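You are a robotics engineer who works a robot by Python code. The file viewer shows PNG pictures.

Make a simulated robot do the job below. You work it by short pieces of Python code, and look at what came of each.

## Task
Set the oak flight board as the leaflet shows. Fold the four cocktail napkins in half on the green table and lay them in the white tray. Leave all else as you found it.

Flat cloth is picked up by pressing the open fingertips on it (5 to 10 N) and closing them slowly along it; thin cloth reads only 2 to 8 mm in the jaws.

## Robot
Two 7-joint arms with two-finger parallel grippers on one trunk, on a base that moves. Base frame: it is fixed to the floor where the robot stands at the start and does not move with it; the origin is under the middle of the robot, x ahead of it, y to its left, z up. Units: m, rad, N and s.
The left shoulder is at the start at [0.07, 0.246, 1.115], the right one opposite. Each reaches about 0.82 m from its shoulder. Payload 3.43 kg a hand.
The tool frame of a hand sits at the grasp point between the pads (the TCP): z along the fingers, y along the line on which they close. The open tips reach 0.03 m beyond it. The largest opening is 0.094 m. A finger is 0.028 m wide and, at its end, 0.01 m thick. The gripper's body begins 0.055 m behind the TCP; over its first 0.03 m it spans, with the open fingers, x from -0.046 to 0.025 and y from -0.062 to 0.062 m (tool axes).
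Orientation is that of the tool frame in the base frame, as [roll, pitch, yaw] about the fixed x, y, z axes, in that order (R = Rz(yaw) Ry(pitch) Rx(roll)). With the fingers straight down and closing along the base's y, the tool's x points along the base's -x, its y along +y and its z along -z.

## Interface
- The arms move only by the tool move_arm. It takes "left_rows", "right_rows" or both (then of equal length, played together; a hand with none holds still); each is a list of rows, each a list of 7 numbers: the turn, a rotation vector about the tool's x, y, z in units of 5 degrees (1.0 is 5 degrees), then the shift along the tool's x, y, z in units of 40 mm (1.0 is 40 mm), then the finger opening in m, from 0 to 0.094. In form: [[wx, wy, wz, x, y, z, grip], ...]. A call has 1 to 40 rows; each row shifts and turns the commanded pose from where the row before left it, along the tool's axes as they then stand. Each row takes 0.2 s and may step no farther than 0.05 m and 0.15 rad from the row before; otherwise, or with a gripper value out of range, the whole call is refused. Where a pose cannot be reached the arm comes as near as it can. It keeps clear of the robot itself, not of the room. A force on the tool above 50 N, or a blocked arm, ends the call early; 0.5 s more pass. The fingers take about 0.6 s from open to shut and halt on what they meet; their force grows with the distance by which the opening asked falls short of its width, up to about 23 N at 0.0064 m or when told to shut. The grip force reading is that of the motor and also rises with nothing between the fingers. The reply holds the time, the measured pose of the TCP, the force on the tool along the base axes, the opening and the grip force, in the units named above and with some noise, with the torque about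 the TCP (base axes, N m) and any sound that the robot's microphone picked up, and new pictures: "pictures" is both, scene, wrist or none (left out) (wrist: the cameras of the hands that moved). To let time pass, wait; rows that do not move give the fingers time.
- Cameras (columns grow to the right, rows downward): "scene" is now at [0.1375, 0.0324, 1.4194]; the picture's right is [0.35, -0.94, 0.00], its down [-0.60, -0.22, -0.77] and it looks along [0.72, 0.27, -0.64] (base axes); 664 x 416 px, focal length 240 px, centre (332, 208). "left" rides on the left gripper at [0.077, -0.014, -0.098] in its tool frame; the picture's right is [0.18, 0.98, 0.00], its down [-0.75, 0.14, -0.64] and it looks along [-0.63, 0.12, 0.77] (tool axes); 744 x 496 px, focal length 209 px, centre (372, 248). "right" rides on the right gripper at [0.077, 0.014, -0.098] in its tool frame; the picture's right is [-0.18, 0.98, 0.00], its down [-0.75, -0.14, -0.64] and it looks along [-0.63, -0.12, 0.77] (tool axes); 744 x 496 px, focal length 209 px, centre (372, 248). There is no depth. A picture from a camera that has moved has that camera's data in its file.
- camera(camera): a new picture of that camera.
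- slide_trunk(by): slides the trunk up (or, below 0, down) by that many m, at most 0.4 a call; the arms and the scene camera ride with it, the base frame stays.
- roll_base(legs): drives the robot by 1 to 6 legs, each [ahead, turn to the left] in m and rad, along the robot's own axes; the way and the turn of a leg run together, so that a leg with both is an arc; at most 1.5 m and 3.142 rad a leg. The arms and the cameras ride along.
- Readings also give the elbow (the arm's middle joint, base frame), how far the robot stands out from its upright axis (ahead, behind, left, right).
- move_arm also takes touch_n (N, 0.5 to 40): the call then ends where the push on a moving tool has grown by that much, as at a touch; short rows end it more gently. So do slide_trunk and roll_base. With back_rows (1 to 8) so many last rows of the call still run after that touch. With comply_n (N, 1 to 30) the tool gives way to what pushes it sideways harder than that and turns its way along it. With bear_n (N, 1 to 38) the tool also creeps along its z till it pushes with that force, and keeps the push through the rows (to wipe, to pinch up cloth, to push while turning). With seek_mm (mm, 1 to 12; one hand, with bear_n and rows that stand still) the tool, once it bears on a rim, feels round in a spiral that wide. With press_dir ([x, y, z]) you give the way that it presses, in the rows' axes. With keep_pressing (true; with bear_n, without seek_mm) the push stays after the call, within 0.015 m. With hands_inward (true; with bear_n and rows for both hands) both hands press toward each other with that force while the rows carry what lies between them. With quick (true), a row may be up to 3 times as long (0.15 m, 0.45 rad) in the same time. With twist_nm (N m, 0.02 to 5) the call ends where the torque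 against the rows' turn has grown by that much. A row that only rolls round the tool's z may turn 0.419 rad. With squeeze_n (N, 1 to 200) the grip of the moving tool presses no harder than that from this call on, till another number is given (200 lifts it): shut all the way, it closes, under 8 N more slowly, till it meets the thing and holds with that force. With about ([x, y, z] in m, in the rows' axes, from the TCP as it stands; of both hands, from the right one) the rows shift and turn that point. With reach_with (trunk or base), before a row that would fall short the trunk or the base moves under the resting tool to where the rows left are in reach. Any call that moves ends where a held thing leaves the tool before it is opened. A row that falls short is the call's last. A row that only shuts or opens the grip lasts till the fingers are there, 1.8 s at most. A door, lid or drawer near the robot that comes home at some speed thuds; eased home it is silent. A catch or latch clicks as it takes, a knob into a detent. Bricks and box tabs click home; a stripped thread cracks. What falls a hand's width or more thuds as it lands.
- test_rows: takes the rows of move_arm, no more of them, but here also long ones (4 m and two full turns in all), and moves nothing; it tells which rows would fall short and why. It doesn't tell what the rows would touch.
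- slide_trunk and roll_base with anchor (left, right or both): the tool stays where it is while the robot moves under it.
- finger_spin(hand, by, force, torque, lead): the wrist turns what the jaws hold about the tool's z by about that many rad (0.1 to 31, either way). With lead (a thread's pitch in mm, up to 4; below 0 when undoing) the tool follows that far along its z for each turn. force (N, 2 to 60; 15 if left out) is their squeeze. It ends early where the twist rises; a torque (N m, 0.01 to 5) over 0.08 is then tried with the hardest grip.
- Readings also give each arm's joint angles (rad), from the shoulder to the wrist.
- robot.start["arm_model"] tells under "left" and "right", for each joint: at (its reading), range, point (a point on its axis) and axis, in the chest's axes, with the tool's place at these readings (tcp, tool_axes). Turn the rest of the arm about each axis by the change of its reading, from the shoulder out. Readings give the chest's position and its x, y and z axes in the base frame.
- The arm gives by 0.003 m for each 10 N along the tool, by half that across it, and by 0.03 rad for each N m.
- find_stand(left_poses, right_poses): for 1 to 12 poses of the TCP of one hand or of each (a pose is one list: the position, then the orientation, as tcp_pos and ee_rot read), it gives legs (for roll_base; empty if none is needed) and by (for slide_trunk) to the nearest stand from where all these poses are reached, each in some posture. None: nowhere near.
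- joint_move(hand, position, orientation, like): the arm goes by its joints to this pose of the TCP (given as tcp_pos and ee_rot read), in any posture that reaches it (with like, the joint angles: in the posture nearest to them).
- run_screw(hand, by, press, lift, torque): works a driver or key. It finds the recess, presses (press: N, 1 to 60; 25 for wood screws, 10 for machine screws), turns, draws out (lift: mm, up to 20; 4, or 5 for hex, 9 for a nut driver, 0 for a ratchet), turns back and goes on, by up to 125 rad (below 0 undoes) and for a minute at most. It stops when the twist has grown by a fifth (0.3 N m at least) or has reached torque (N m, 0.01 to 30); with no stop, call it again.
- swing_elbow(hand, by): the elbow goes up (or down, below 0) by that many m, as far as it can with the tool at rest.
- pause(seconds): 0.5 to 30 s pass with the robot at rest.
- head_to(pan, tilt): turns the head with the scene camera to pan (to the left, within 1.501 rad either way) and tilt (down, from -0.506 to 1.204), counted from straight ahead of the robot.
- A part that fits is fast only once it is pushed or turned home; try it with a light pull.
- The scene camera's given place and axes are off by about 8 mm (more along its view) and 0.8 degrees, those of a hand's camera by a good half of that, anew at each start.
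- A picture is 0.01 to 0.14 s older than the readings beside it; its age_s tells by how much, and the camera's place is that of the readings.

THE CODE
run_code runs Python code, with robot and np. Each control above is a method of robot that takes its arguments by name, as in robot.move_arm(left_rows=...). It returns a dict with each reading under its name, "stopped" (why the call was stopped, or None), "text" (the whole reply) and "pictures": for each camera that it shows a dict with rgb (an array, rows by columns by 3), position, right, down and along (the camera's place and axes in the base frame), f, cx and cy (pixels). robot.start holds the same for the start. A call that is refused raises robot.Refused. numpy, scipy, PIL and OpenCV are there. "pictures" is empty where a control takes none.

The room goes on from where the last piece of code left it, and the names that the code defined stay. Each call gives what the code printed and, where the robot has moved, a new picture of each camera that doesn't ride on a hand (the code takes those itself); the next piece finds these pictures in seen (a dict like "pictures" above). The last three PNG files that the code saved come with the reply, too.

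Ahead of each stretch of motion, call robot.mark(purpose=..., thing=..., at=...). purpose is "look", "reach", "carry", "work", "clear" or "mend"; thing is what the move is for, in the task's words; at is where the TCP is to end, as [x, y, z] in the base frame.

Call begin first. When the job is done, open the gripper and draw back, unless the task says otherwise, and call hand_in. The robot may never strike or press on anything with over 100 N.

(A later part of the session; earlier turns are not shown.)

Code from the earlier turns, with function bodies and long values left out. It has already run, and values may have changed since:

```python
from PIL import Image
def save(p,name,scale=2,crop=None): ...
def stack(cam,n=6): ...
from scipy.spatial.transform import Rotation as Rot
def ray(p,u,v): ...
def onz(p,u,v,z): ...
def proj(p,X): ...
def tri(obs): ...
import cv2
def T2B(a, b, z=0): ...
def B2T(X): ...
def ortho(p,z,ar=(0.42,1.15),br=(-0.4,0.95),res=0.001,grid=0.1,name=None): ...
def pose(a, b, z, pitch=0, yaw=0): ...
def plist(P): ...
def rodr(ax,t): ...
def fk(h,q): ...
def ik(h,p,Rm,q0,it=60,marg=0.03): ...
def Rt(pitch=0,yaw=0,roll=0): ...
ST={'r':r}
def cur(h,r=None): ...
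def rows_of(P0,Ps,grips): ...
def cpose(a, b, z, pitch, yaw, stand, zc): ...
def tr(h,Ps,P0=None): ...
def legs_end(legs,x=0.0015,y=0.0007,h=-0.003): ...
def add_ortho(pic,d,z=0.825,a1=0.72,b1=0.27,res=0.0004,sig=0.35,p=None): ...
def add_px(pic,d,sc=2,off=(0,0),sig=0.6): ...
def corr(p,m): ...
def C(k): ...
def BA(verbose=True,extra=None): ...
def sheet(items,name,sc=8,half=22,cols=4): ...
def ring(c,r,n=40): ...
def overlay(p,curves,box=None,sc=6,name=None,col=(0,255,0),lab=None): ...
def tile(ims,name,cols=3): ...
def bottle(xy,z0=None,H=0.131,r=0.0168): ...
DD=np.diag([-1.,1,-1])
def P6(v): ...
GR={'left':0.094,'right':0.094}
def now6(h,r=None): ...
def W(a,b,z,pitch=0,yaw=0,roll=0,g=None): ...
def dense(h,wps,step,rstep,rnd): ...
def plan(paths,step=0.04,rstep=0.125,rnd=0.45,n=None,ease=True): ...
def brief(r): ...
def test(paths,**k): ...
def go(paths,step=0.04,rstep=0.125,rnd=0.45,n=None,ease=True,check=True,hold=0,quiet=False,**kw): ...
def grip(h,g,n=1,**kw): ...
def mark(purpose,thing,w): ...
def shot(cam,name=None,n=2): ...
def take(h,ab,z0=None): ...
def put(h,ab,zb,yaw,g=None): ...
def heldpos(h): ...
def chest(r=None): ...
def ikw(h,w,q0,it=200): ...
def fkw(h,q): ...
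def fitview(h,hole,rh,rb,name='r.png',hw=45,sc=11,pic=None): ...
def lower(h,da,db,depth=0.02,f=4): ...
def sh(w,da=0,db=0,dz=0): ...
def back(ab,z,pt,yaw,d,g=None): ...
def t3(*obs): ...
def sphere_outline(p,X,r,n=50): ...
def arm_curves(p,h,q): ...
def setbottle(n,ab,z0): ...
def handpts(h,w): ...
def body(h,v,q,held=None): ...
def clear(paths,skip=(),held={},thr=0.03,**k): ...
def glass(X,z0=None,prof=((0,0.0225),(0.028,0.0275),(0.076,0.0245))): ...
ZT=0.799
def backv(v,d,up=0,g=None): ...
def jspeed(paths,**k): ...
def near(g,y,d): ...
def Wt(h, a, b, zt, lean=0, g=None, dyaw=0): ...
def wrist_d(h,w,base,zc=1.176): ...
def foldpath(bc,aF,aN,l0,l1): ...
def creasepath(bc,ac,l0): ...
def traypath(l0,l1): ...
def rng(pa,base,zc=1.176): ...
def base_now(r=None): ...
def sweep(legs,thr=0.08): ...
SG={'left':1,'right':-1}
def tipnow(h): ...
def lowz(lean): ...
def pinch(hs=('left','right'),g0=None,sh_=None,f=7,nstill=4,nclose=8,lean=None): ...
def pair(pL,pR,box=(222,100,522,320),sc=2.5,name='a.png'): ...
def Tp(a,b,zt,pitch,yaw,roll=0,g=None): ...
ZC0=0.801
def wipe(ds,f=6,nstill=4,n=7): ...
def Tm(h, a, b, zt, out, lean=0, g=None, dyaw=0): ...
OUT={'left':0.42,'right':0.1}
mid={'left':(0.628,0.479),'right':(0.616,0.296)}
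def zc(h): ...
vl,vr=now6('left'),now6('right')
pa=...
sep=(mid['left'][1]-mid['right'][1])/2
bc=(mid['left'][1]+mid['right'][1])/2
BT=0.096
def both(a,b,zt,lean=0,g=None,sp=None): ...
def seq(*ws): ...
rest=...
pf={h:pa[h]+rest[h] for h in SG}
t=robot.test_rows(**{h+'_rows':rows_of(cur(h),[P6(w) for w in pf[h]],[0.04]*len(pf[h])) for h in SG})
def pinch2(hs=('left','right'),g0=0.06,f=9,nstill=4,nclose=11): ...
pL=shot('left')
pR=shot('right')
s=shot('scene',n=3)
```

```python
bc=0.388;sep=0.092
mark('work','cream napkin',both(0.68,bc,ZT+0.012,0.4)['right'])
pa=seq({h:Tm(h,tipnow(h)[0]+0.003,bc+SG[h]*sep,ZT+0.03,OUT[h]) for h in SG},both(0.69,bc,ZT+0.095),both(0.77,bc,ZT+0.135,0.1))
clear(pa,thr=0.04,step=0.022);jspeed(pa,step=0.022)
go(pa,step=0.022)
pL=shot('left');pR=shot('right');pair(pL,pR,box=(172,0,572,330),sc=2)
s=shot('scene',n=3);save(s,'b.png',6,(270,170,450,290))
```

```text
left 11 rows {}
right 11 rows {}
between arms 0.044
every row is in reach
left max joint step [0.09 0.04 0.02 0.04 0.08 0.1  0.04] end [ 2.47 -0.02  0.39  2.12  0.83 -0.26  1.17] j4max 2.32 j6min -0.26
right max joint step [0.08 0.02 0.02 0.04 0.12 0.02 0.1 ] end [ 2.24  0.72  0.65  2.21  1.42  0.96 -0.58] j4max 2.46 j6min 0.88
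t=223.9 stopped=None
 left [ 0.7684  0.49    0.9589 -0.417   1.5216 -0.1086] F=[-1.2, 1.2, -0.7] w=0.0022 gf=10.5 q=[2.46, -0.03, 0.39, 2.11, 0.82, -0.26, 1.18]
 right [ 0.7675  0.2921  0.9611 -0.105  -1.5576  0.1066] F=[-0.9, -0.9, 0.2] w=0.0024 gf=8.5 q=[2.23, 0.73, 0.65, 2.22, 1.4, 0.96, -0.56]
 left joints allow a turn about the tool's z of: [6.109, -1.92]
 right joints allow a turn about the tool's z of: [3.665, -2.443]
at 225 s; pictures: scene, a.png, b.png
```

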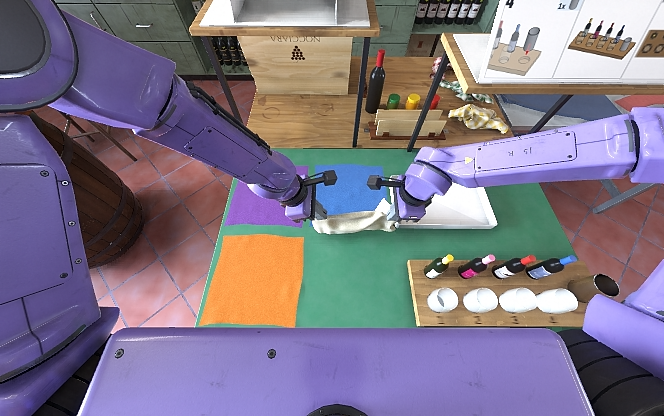

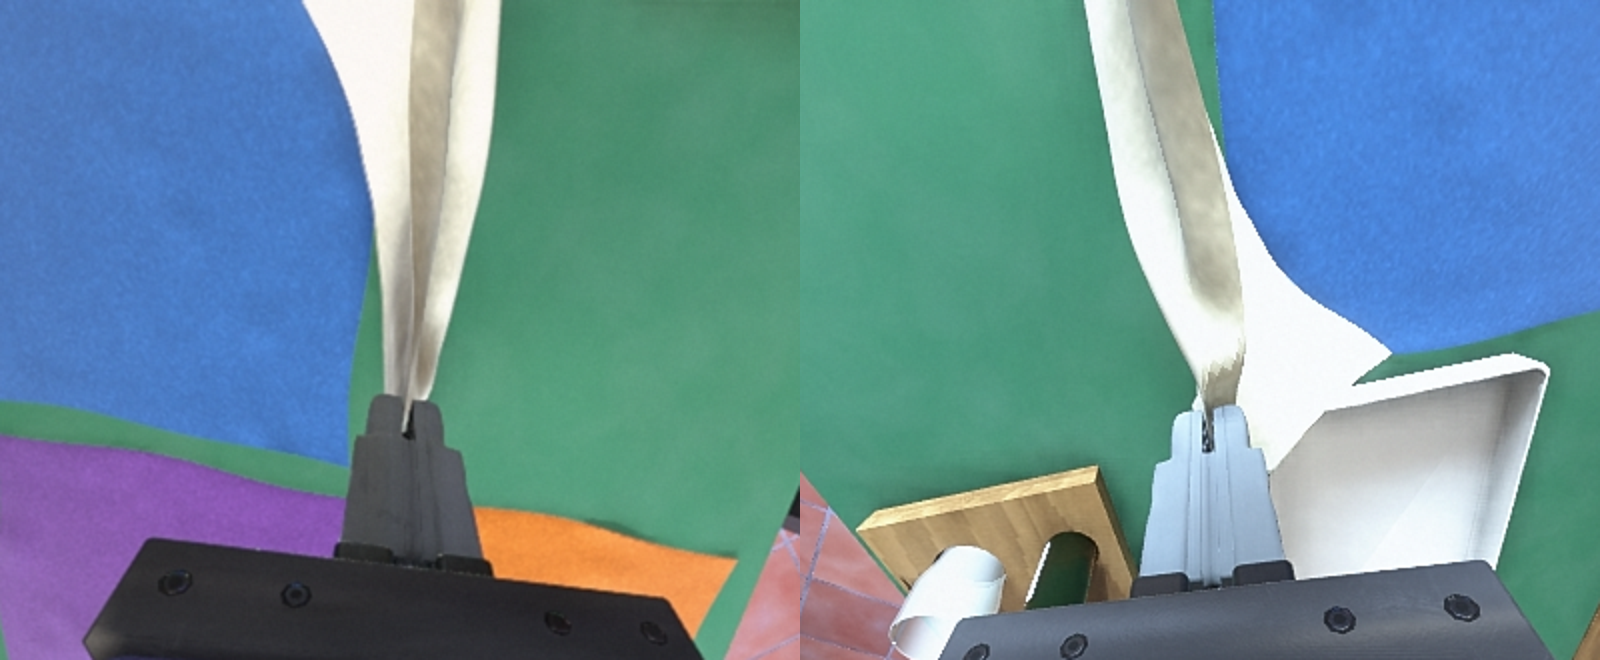

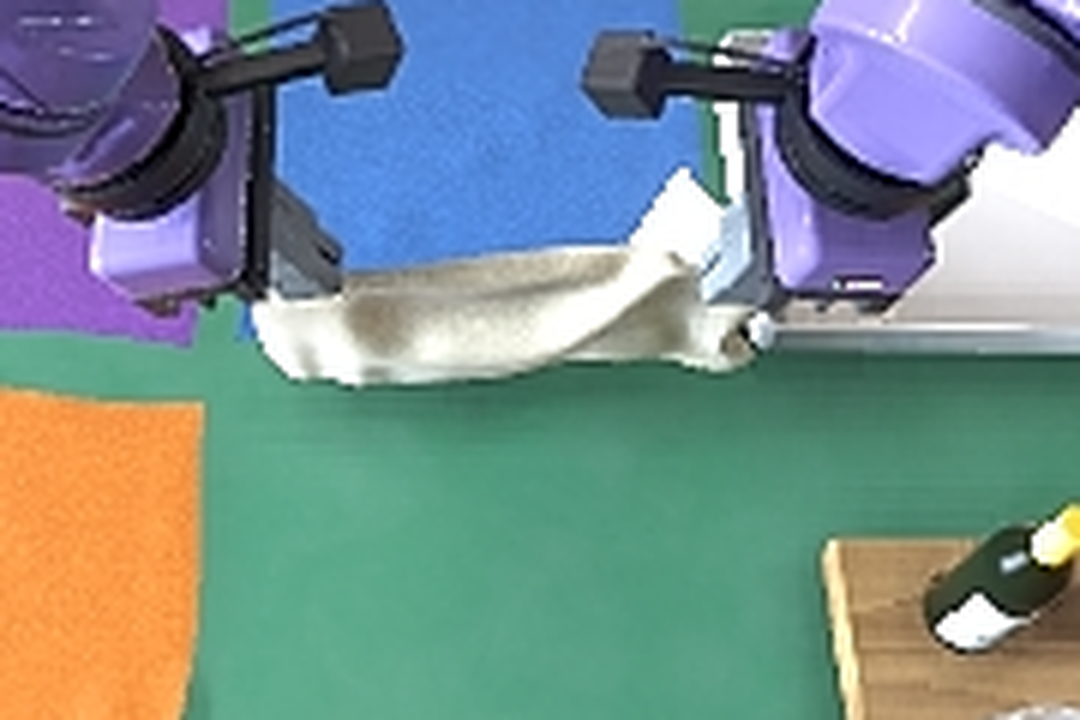

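```python
pa=seq(both(0.755,bc+0.004,ZT+0.105,0.15),both(0.71,bc+0.004,ZT+0.055,0.25),both(0.665,bc+0.004,ZT+0.014,0.35))
clear(pa,thr=0.04,step=0.018);jspeed(pa,step=0.018)
go(pa,step=0.018)
pL=shot('left');pR=shot('right')
s=shot('scene',n=3);ortho(s,ZT,ar=(0.55,0.85),br=(0.2,0.6),res=0.0005,grid=0.05,name='b.png');
Image.fromarray(np.hstack([ortho(p_,ZT+0.004,ar=(0.55,0.85),br=(0.22,0.58),res=0.0005,grid=0.05) for p_ in(pL,pR)])).save('c.png')
```

```text
left 11 rows {}
right 11 rows {}
between arms 0.043
every row is in reach
left max joint step [0.08 0.07 0.04 0.03 0.11 0.14 0.09] end [ 1.77  0.33  0.56  2.34 -0.06  0.9   0.85] j4max 2.34 j6min -0.26
right max joint step [0.06 0.02 0.02 0.04 0.15 0.07 0.12] end [1.81 0.61 0.5  2.46 0.12 1.14 0.38] j4max 2.46 j6min 0.86
t=228.6 stopped=None
 left [ 0.6528  0.4958  0.8404 -0.393   1.4166 -0.3806] F=[-3.0, 1.8, 3.6] w=0.0022 gf=10.5 q=[1.78, 0.31, 0.56, 2.35, -0.07, 0.9, 0.87]
 right [ 0.6548  0.297   0.8414 -0.089  -1.5346  0.3486] F=[-1.0, -0.6, 0.8] w=0.0024 gf=8.2 q=[1.8, 0.62, 0.5, 2.46, 0.13, 1.14, 0.36]
 left joints allow a turn about the tool's z of: [1.571, -4.363]
 right joints allow a turn about the tool's z of: [4.189, -2.269]
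at 229 s; pictures: scene, b.png, c.png
```

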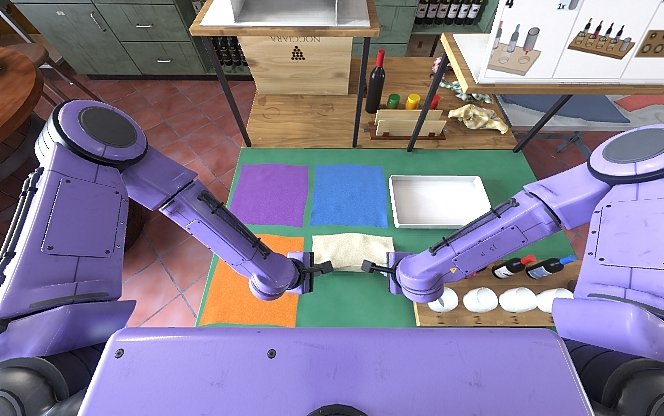

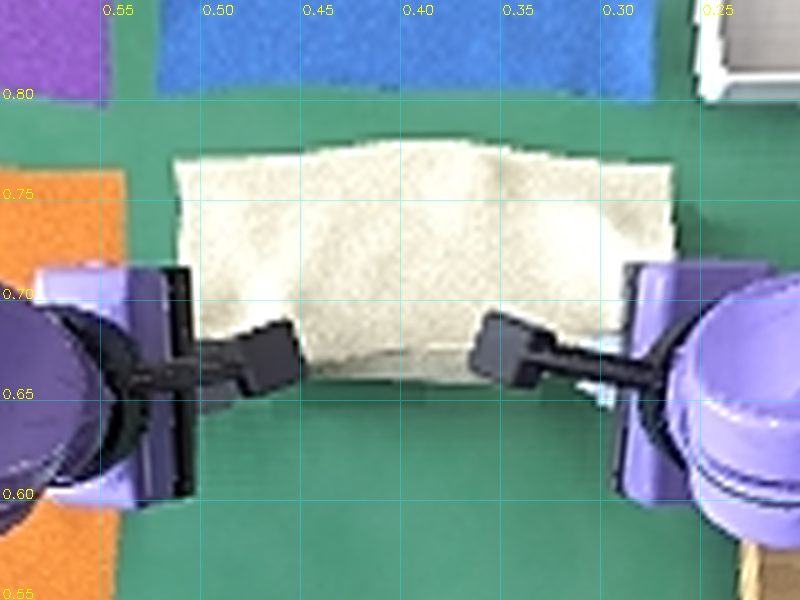

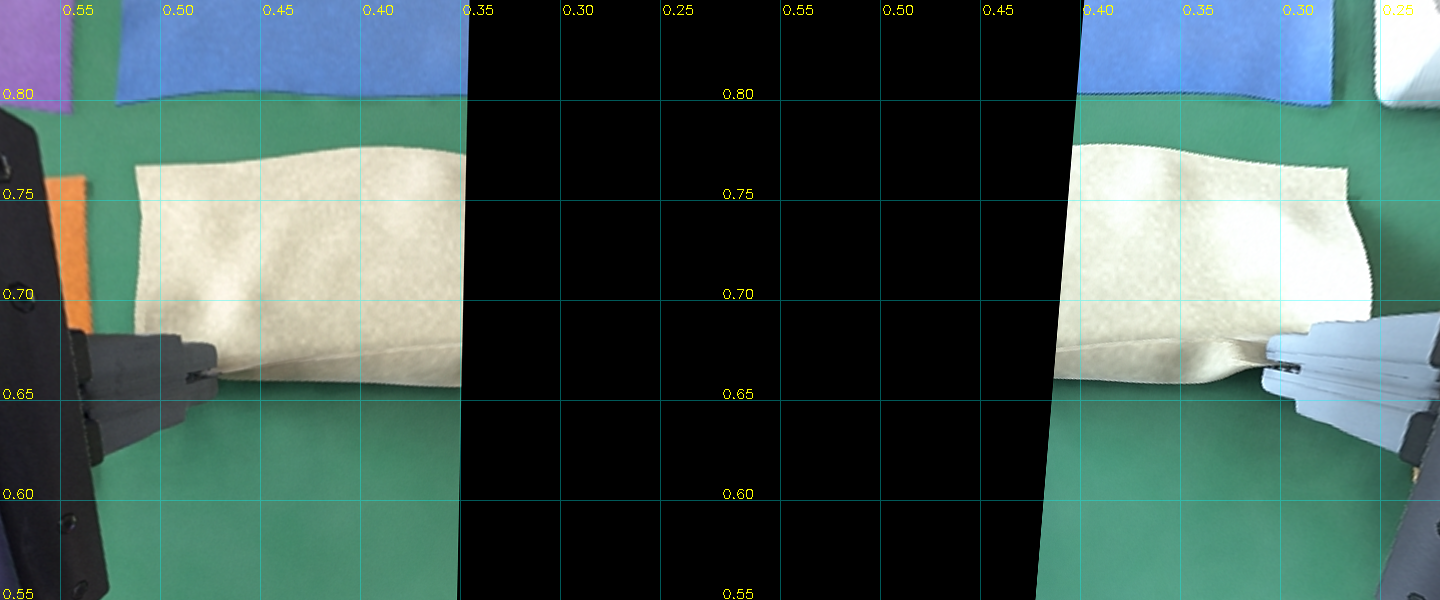

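```python
BT=0.10
carry=seq(both(0.71,bc+0.004,ZT+0.07,0.3),both(0.80,bc-0.01,ZT+0.16,0.4),both(0.86,0.27,ZT+0.168,0.55),both(0.88,BT+0.01,ZT+0.162,0.65),both(0.94,BT,ZT+0.128,0.65))
lay=seq(both(0.933,BT,ZT+0.10,0.6),both(0.895,BT,ZT+0.058,0.48),both(0.853,BT,ZT+0.019,0.35))
pf={h:carry[h]+lay[h] for h in SG}
clear(pf,thr=0.04,step=0.025);jspeed(pf,step=0.025)
```

```text
left 29 rows {'trayF': (0.025, 28, 'hand'), 'trayL': (0.026, 28, 'hand')}
right 29 rows {'trayF': (0.025, 28, 'hand')}
between arms 0.043
every row is in reach
left max joint step [0.13 0.09 0.09 0.13 0.13 0.11 0.18] end [ 1.33 -0.36  1.13  0.9   1.08  0.78 -0.34] j4max 2.35 j6min 0.26
right max joint step [0.22 0.06 0.22 0.1  0.16 0.07 0.12] end [ 2.17  1.15  0.2   1.71  1.62  0.45 -1.36] j4max 2.47 j6min 0.37
at 229 s; pictures: scene
```

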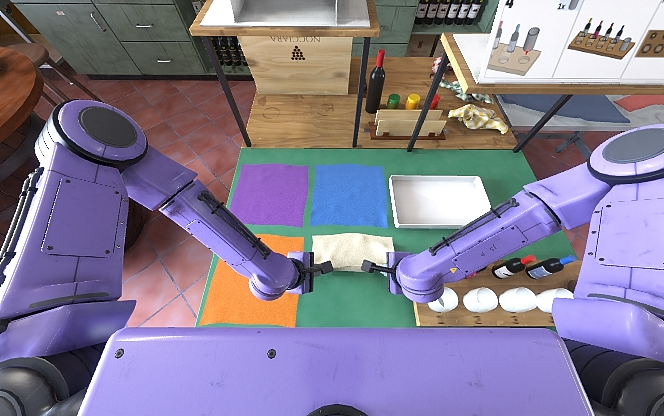

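```python
mark('carry','cream napkin',lay['right'][-1])
go(carry,step=0.025)
pL=shot('left');pR=shot('right');pair(pL,pR,box=(122,0,622,330),sc=1.6)
s=shot('scene',n=3);save(s,'b.png',6,(350,130,530,260))
```

```text
t=235.8 stopped=None
 left [ 0.9267  0.2051  0.9472 -0.328   1.3066 -0.6906] F=[-0.9, 0.5, -1.2] w=0.0022 gf=10.3 q=[1.39, -0.31, 1.36, 0.9, 0.7, 0.9, -0.41]
 right [ 0.9208  0.0033  0.95   -0.08   -1.5136  0.6506] F=[-1.6, -0.8, 0.3] w=0.0024 gf=8.7 q=[2.43, 1.11, 0.12, 1.73, 1.61, 0.3, -1.24]
 left joints allow a turn about the tool's z of: [2.793, -2.618]
 right joints allow a turn about the tool's z of: [5.061, -1.745]
at 236 s; pictures: scene, a.png, b.png
```

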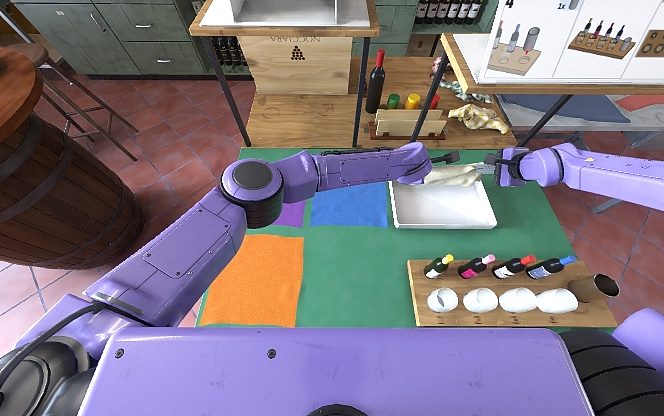

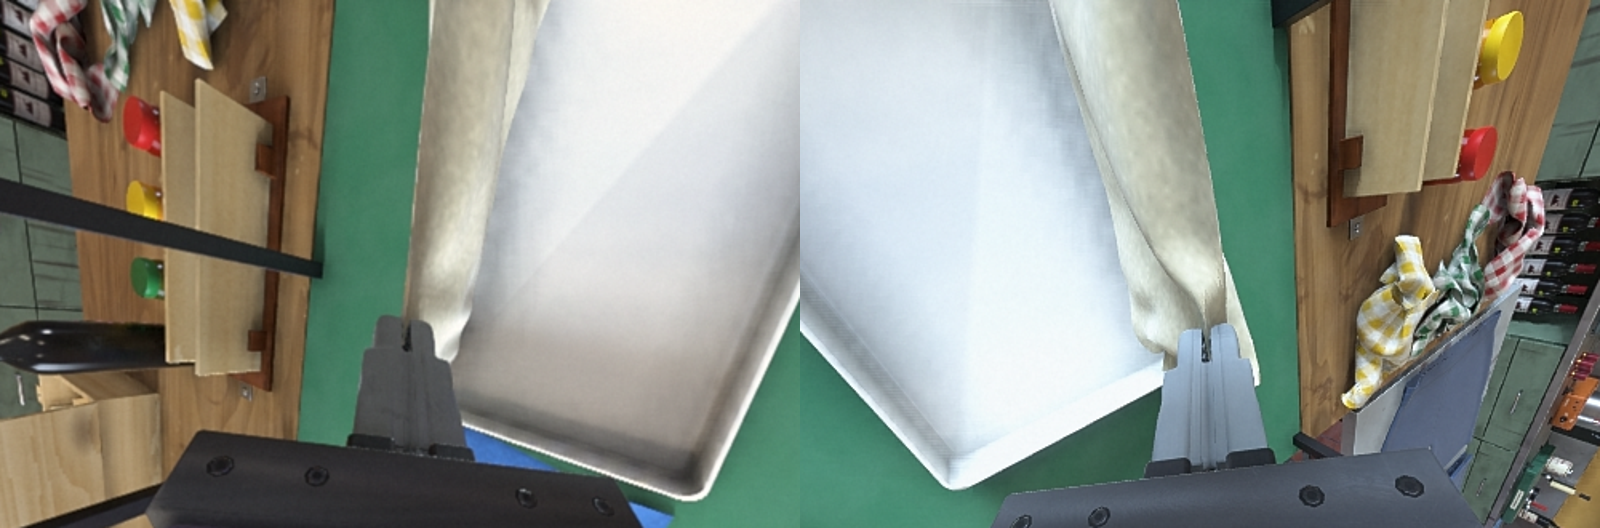

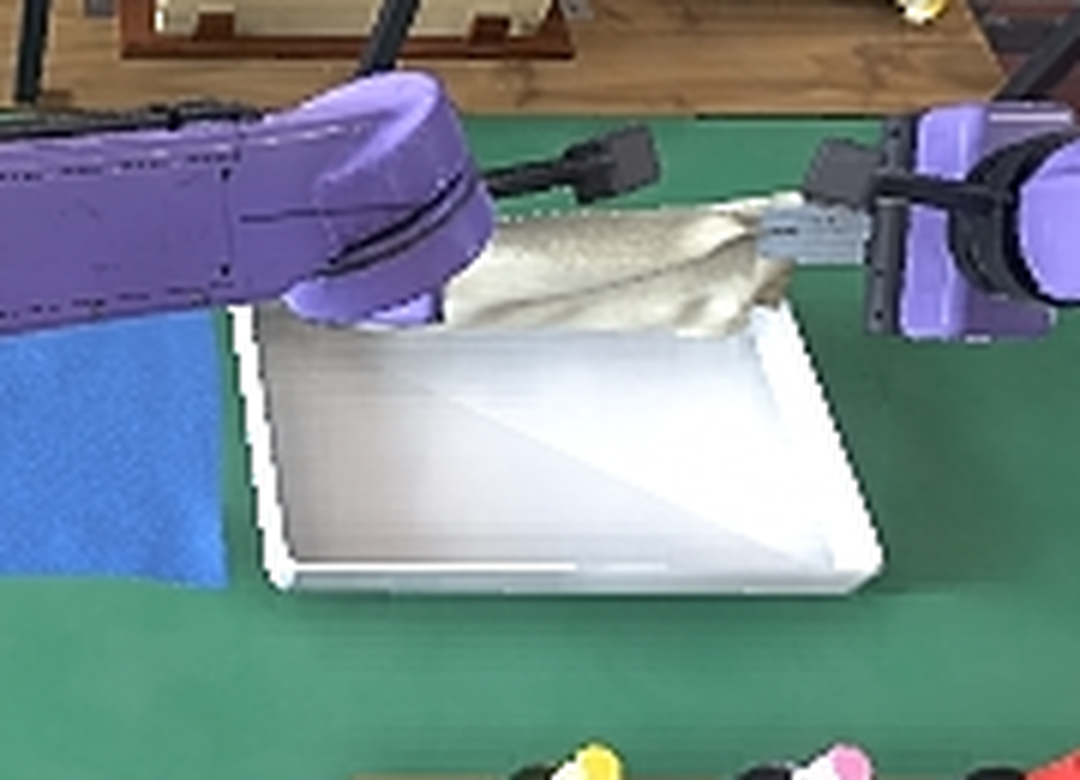

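```python
print(B2T(onz(s,350+580/6,130+330/6,0.825)),B2T(onz(s,350+700/6,130+337/6,0.825)))
go(lay,step=0.016)
pL=shot('left');pR=shot('right')
s=shot('scene',n=3);ortho(s,ZT+0.005,ar=(0.76,1.04),br=(-0.1,0.3),res=0.0005,grid=0.05,name='b.png');
Image.fromarray(np.hstack([ortho(p_,ZT+0.007,ar=(0.76,1.04),br=(-0.09,0.29),res=0.0005,grid=0.05) for p_ in(pL,pR)])).save('c.png')
```

```text
[0.9492 0.0645 0.825 ] [ 0.9451 -0.002   0.825 ]
t=239.1 stopped=None
 left [ 0.8439  0.2034  0.8432 -0.393   1.4236 -0.3826] F=[-0.7, 1.4, -0.5] w=0.0022 gf=10.7 q=[1.2, -0.32, 1.33, 0.91, 0.83, 0.9, -0.43]
 right [ 0.8426  0.0057  0.8455 -0.094  -1.5396  0.3506] F=[-0.5, -0.8, 0.3] w=0.0024 gf=8.8 q=[2.19, 1.11, 0.15, 1.72, 1.67, 0.41, -1.35]
 left joints allow a turn about the tool's z of: [2.618, -2.094]
 right joints allow a turn about the tool's z of: [5.061, -1.571]
at 239 s; pictures: scene, b.png, c.png
```

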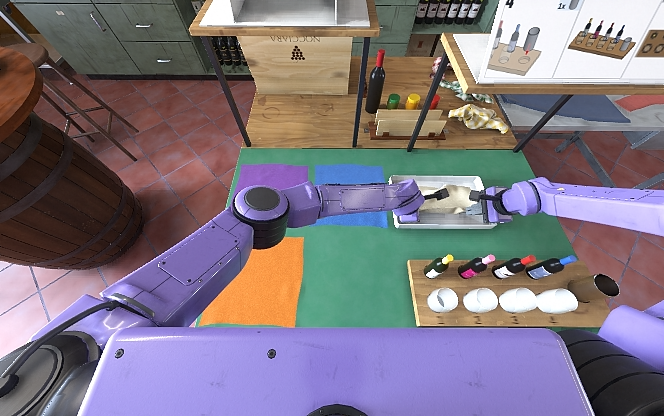

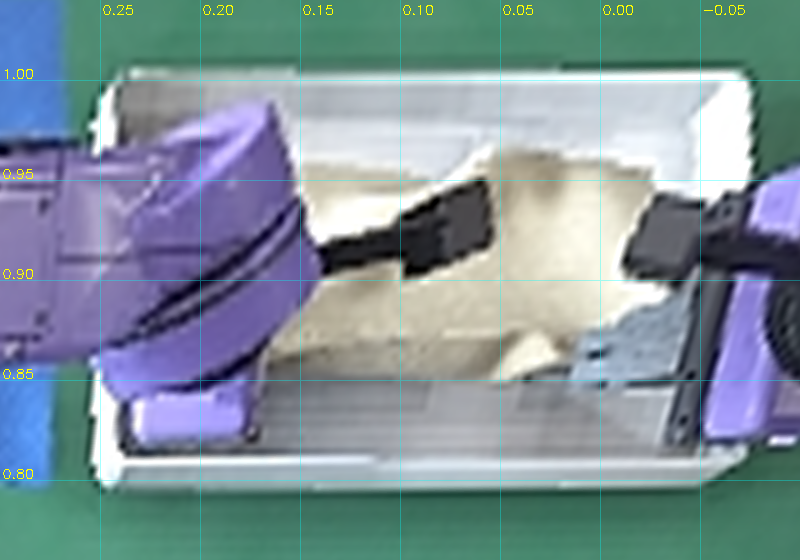

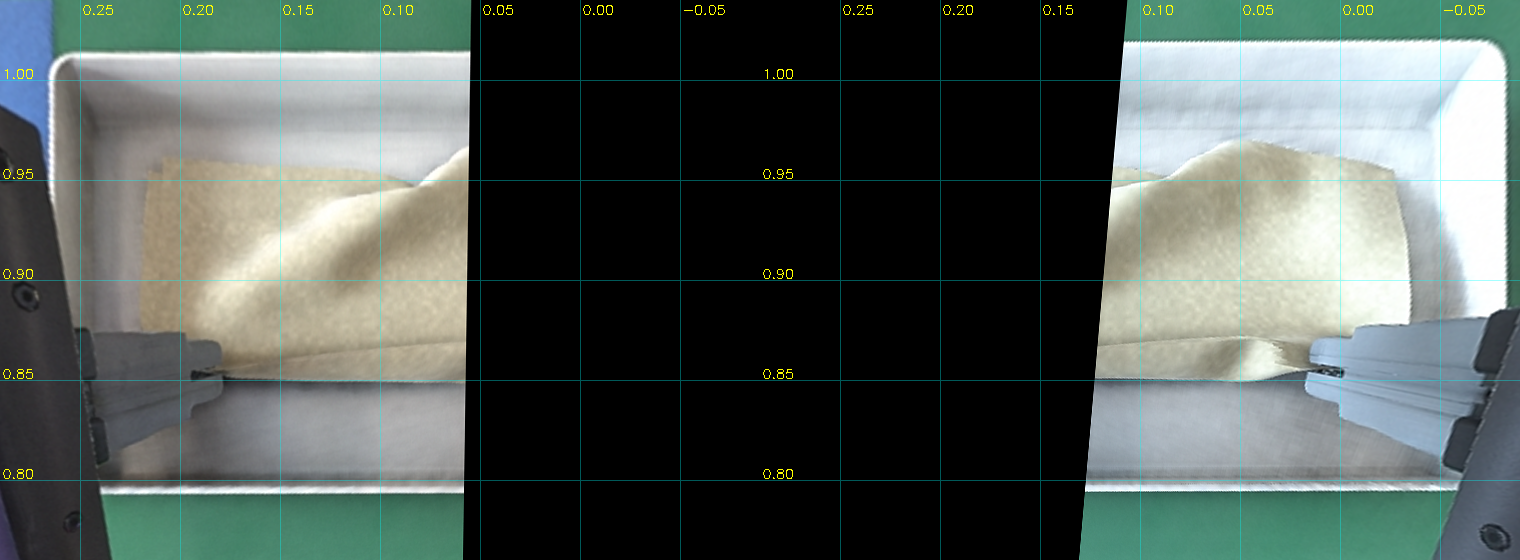

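```python
mark('clear','cream napkin',both(0.86,0.2,ZT+0.13,0.3)['right'])
go(seq(both(0.841,BT,ZT+0.018,0.35)),step=0.008,quiet=True)
r=robot.move_arm(left_rows=[[0]*6+[0.026]],right_rows=[[0]*6+[0.026]]);ST['r']=r;GR.update(left=0.026,right=0.026)
pa=seq(both(0.838,BT,ZT+0.05,0.35,sp=sep+0.008),both(0.85,BT+0.02,ZT+0.11,0.35,g=0.04,sp=sep+0.008),both(0.88,0.36,ZT+0.11,0.15,g=0.06,sp=sep+0.005))
clear(pa,thr=0.04,step=0.025)
go(pa,step=0.025)
pL=shot('left');pR=shot('right');pair(pL,pR,box=(0,0,744,330),sc=1.1)
s=shot('scene',n=3);ortho(s,ZT+0.005,ar=(0.76,1.08),br=(-0.1,0.58),res=0.0005,grid=0.05,name='b.png');
```

```text
left 15 rows {'trayF': (0.008, 0, 'hand'), 'trayL': (0.027, 0, 'hand')}
right 15 rows {'shelf': (0.039, 12, 'wrist'), 'trayF': (0.012, 0, 'hand')}
between arms 0.051
every row is in reach
t=245.3 stopped=None
 left [ 0.8766  0.4698  0.9351 -0.419   1.5076 -0.1586] F=[-0.9, 1.1, -0.6] w=0.0602 gf=0.1 q=[1.41, 0.57, 1.46, 1.67, 1.19, 1.11, -0.82]
 right [ 0.8762  0.2601  0.9386 -0.098  -1.5586  0.1496] F=[-0.6, -0.9, 0.3] w=0.0603 gf=0.0 q=[2.19, 0.5, 0.5, 1.82, 1.81, 0.74, -0.9]
 left joints allow a turn about the tool's z of: [2.269, -4.538]
 right joints allow a turn about the tool's z of: [4.363, -2.094]
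at 245 s; pictures: scene, a.png, b.png
```

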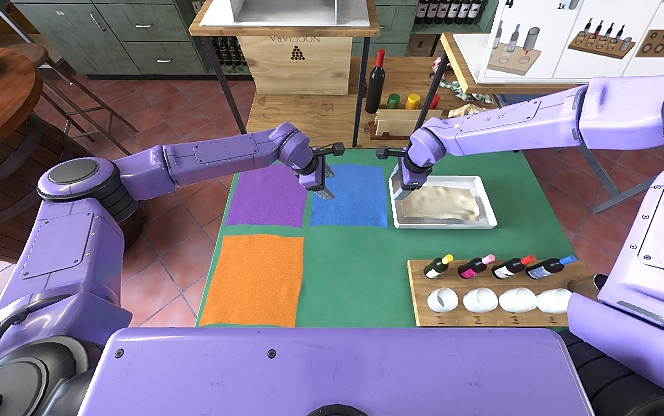

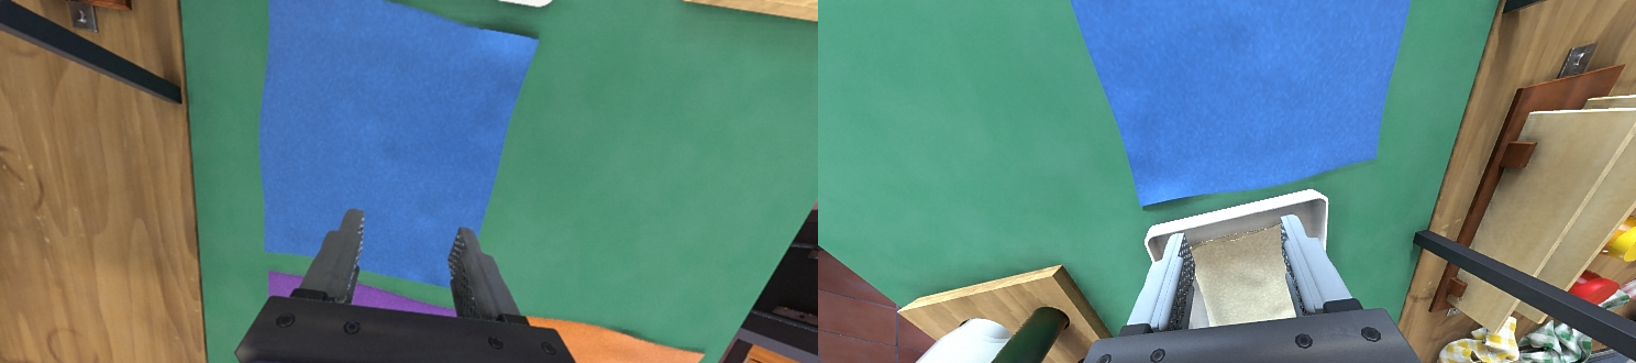

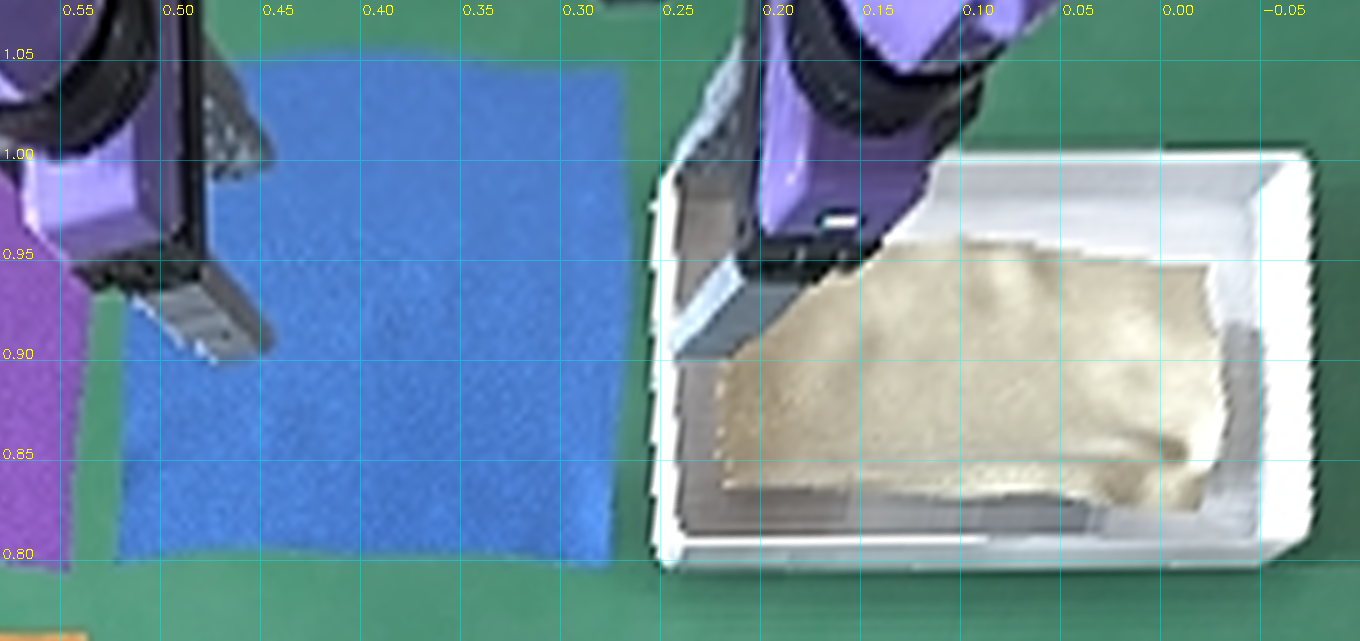

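```python
save(pR,'a.png',7,(310,185,460,310))
s10=C('s10')
def edges(p,col,bs,ar,z=None,am=None,br=None):
    # far and near edge (a) of a napkin along lines of constant b, by colour
    z=ZT+0.002 if z is None else z;out=[];aa=np.arange(ar[0],ar[1],0.0005)
    def samp(X):
        uv=proj(p,X).astype(np.float32)-0.5;return cv2.remap(np.ascontiguousarray(p['rgb']),uv[None,:,0],uv[None,:,1],cv2.INTER_LINEAR)[0].astype(float)
    for b in bs:
        c=samp(T2B(aa,b+0*aa,z).T);m=col(c);i=np.where(m)[0];out.append((round(aa[i[0]],4),round(aa[i[-1]],4),round((aa[i[0]]+aa[i[-1]])/2,4)))
    if am is not None:
        bb_=np.arange(br[0],br[1],0.0005);c=samp(T2B(am+0*bb_,bb_,z).T);i=np.where(col(c))[0];out.append((round(bb_[i[0]],4),round(bb_[i[-1]],4)))
    return [tuple(map(float,o)) for o in out]
isblue=lambda c:c[:,2]>c[:,1]+22
print(edges(pL,isblue,[0.30,0.40],(0.78,1.08)),edges(pR,isblue,[0.275,0.293,0.31],(0.78,1.08),am=0.924,br=(0.255,0.40)))
print(edges(s10,isblue,[0.505,0.487,0.47,0.39,0.31],(0.78,1.08),am=0.925,br=(0.255,0.53)))
mid={'left':(0.929,0.487),'right':(0.9235,0.293)}
pa={h:[Tm(h,*mid[h],zc(h)+0.025,OUT[h])] for h in SG}
clear(pa,thr=0.04,step=0.022)
mark('reach','blue napkin',Tm('right',*mid['right'],zc('right'),OUT['right']))
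go(pa,step=0.022)
pL=shot('left');pR=shot('right')
Image.fromarray(np.hstack([ortho(p_,ZT+0.002,ar=(0.77,1.09),br=(0.22,0.58),res=0.0005,grid=0.05) for p_ in(pL,pR)])).save('c.png')
```

```text
[(0.8025, 1.049, 0.9257), (0.8065, 1.0585, 0.9325)] [(0.8, 1.051, 0.9255), (0.8025, 1.0505, 0.9265), (0.805, 1.051, 0.928), (0.264, 0.4)]
[(0.803, 1.0525, 0.9277), (0.8055, 1.0515, 0.9285), (0.807, 1.0515, 0.9292), (0.8045, 1.0575, 0.931), (0.802, 1.048, 0.925), (0.264, 0.518)]
left 6 rows {}
right 6 rows {'shelf': (0.038, 3, 'arm'), 'trayB': (0.034, 5, 'hand'), 'trayL': (0.025, 3, 'hand')}
between arms 0.054
every row is in reach
t=247.0 stopped=None
 left [ 0.9286  0.4993  0.8594 -0.421   1.5686 -0.0036] F=[-0.7, 1.4, 0.0] w=0.0602 gf=0.1 q=[1.28, 0.42, 1.47, 1.2, 1.42, 1.16, -1.22]
 right [ 0.9234  0.2902  0.8581 -0.103  -1.5746  0.0004] F=[-1.0, 0.1, -0.4] w=0.0603 gf=0.0 q=[1.79, 0.35, 0.66, 1.33, 1.96, 0.92, -1.19]
 left joints allow a turn about the tool's z of: [1.745, -4.538]
 right joints allow a turn about the tool's z of: [4.538, -1.745]
at 247 s; pictures: scene, a.png, c.png
```

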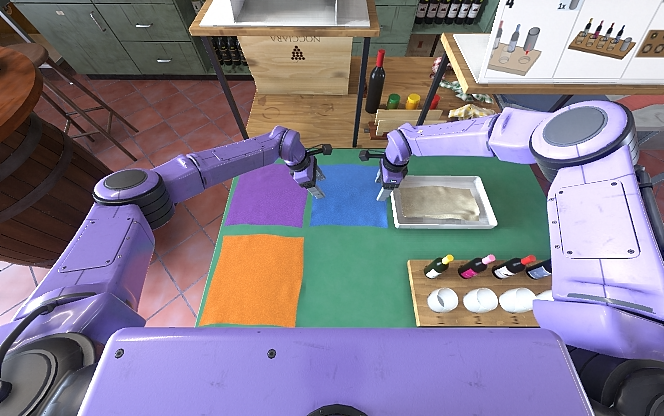

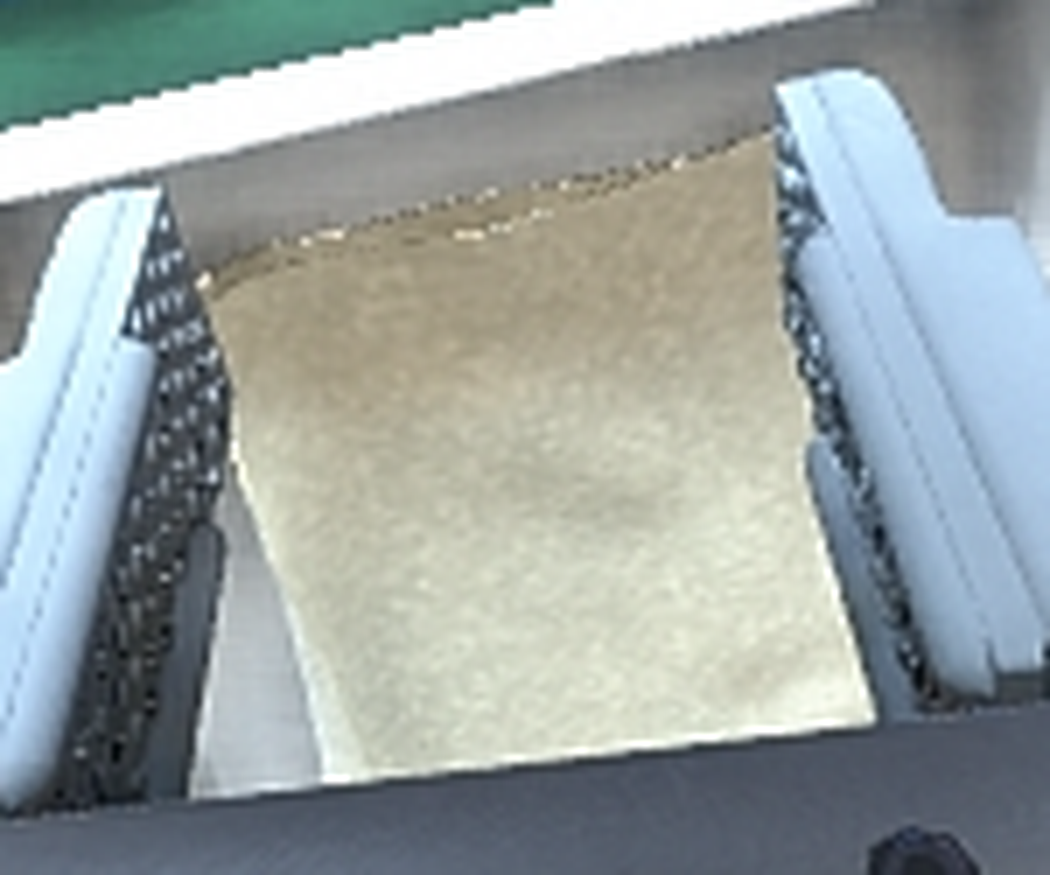

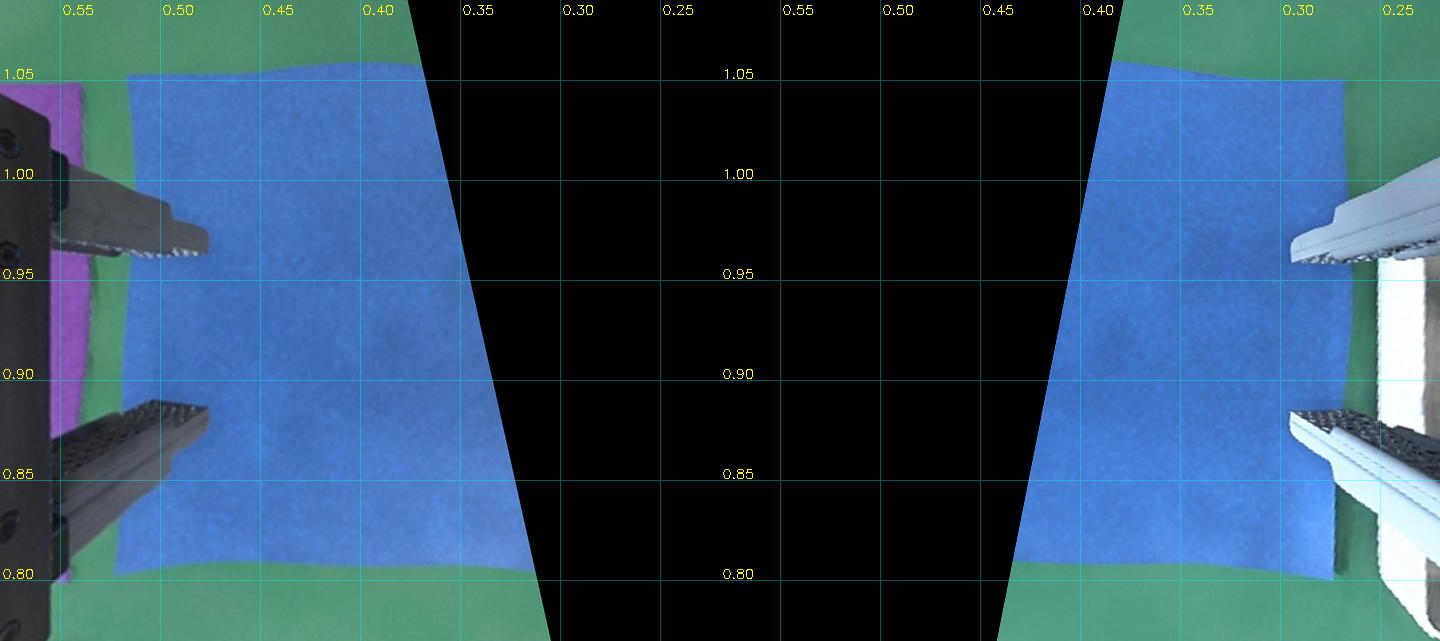

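```python
mid={'left':(0.930,0.488),'right':(0.9265,0.294)}
mark('work','blue napkin',Tm('right',*mid['right'],zc('right'),OUT['right']))
go({h:[Tm(h,*mid[h],zc(h)+0.003,OUT[h])] for h in SG},step=0.009,quiet=True)
r=pinch2(f=8,nclose=8)
pL=shot('left',n=1);pR=shot('right',n=1);pair(pL,pR,box=(60,0,684,330),sc=1.3)
Image.fromarray(np.hstack([ortho(p_,ZT+0.002,ar=(0.77,1.09),br=(0.22,0.58),res=0.0005,grid=0.05) for p_ in(pL,pR)])).save('c.png')
```

```text
t=257.6 stopped=None
 left [ 0.9298  0.4974  0.8344 -0.415   1.5676 -0.0056] F=[-0.4, 3.0, 7.8] w=0.0021 gf=12.7 q=[1.24, 0.37, 1.46, 1.11, 1.44, 1.12, -1.26]
 right [ 0.9254  0.2928  0.8324 -0.096  -1.5696 -0.0016] F=[-2.5, -0.1, 8.8] w=0.0024 gf=6.6 q=[1.71, 0.32, 0.67, 1.25, 1.94, 0.92, -1.21]
 left_mean force: [-0.51, 2.61, 7.05]
 right_mean force: [-1.98, 0.07, 7.67]
 left joints allow a turn about the tool's z of: [1.745, -4.363]
 right joints allow a turn about the tool's z of: [4.538, -1.745]
{'left': array([0.93  , 0.4853, 0.8069]), 'right': array([0.9254, 0.2957, 0.8025])}
at 258 s; pictures: scene, a.png, c.png
```

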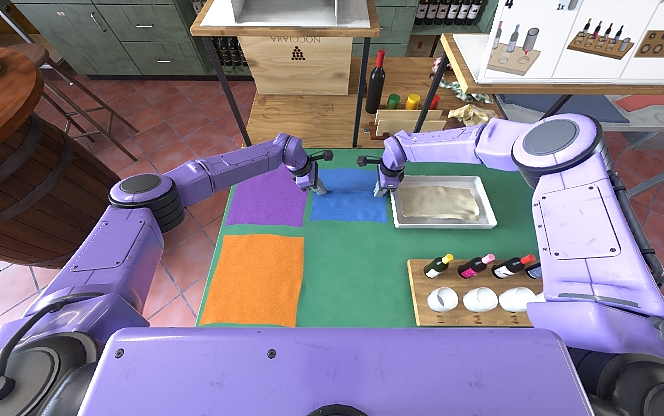

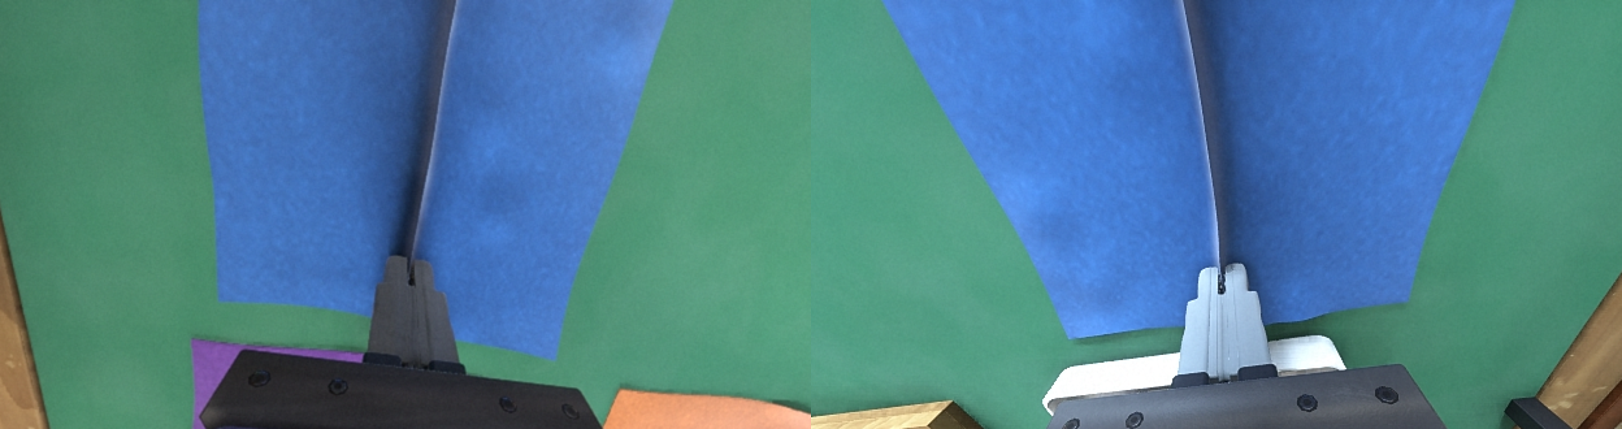

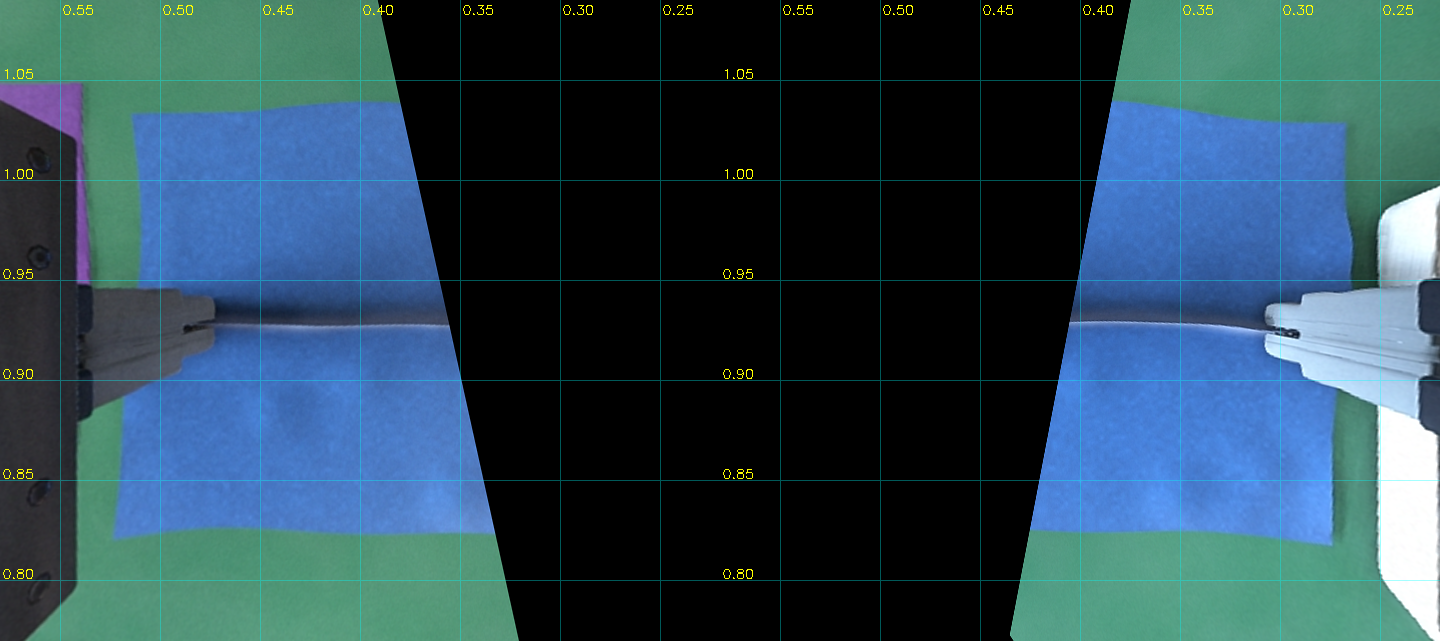

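```python
import inspect
print(tipnow('left'),tipnow('right'),GR,OUT,sep,bc,mid)
print(ST['r']['text'])
```

```text
[0.93   0.4853 0.8069] [0.9254 0.2957 0.8025] {'left': 0.0, 'right': 0.0} {'left': 0.42, 'right': 0.1} 0.092 0.388 {'left': (0.93, 0.488), 'right': (0.9265, 0.294)}
t: 257.6
left_tcp_pos: [0.7591, 0.732, 0.8344]
left_ee_rot: [-3.136, -0.415, -1.298]
left_ft_force: [-0.4, 3.0, 7.8]
left_mean force: [-0.51, 2.61, 7.05]
left_wrist_torque: [-0.17, -0.04, 0.02]
left_width: 0.0021
left_grasp_force: 12.7
left_joint angles: [1.239, 0.372, 1.461, 1.114, 1.435, 1.124, -1.26]
left_elbow: [0.451, 0.933, 1.123]
right_tcp_pos: [0.8106, 0.5339, 0.8324]
right_ee_rot: [-3.14, -0.096, 1.848]
right_ft_force: [-2.5, -0.1, 8.8]
right_mean force: [-1.98, 0.07, 7.67]
right_wrist_torque: [-0.06, -0.04, -0.01]
right_width: 0.0024
right_grasp_force: 6.6
right_joint angles: [1.707, 0.316, 0.674, 1.246, 1.944, 0.915, -1.211]
right_elbow: [0.647, 0.32, 1.233]
left joints allow a turn about the tool's z of: [1.745, -4.363]
right joints allow a turn about the tool's z of: [4.538, -1.745]
trunk travel left (down, up): [-0.798, 0.042]
robot x, y, heading: [0.2172, 0.5251, 0.284]
stands out: [0.63, 0.27, 0.4, 0.4]
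chest position: [0.2184, 0.5284, 1.2177]
chest axes: [[0.9604, 0.2787, 0.002], [-0.2787, 0.9604, -0.0005], [-0.0021, -0.0001, 1.0]]
head pan, tilt: [0.002, 1.049]
at 258 s; pictures: none, as the robot has not moved
```

```python
sep=0.095;bc=0.3905
a0=0.928
P1=seq(both(a0,bc,ZT+0.035,0.03),both(a0,bc,ZT+0.095,0.2),both(a0-0.003,bc,ZT+0.133,0.3))
clear(P1,step=0.022);jspeed(P1,step=0.022)
P2={h:P1[h]+seq(both(a0-0.018,bc,ZT+0.105,0.3),both(a0-0.06,bc,ZT+0.055,0.32),both(a0-0.105,bc,ZT+0.014,0.35))[h] for h in SG}
clear(P2,step=0.022);jspeed(P2,step=0.022)
```

```text
left 7 rows {}
right 7 rows {'trayL': (0.029, 0, 'hand')}
between arms 0.049
every row is in reach
left max joint step [0.04 0.05 0.   0.1  0.05 0.03 0.08] end [ 1.46  0.62  1.45  1.65  1.16  1.03 -0.87] j4max 1.65 j6min 1.03
right max joint step [0.08 0.02 0.03 0.1  0.05 0.06 0.09] end [ 2.18  0.41  0.54  1.75  1.72  0.67 -0.74] j4max 1.75 j6min 0.67
left 15 rows {}
right 15 rows {'trayF': (0.029, 14, 'hand'), 'trayL': (0.028, 14, 'hand')}
between arms 0.049
every row is in reach
left max joint step [0.04 0.05 0.02 0.1  0.09 0.03 0.07] end [ 1.22  0.71  1.32  1.9   0.64  0.85 -0.42] j4max 1.9 j6min 0.85
right max joint step [0.08 0.04 0.04 0.09 0.21 0.07 0.21] end [1.99 0.37 0.42 2.01 0.71 0.56 0.32] j4max 2.01 j6min 0.4
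at 258 s; pictures: scene
```

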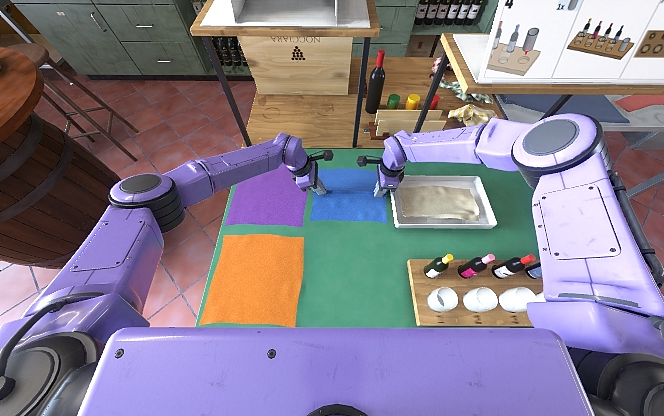

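```python
mark('work','blue cocktail napkin',P1['left'][-1])
go(P1,step=0.022)
pL=shot('left');pR=shot('right');pair(pL,pR)
```

```text
t=259.5 stopped=None
 left [ 0.9181  0.4974  0.9544 -0.401   1.4436 -0.3216] F=[-0.6, 1.1, -1.1] w=0.0021 gf=12.9 q=[1.46, 0.62, 1.44, 1.65, 1.16, 1.03, -0.86]
 right [ 0.917   0.291   0.956  -0.103  -1.5366  0.3036] F=[-0.9, -0.5, -0.7] w=0.0023 gf=6.1 q=[2.17, 0.42, 0.54, 1.76, 1.7, 0.65, -0.73]
 left joints allow a turn about the tool's z of: [2.094, -4.538]
 right joints allow a turn about the tool's z of: [4.363, -2.269]
at 260 s; pictures: scene, a.png
```

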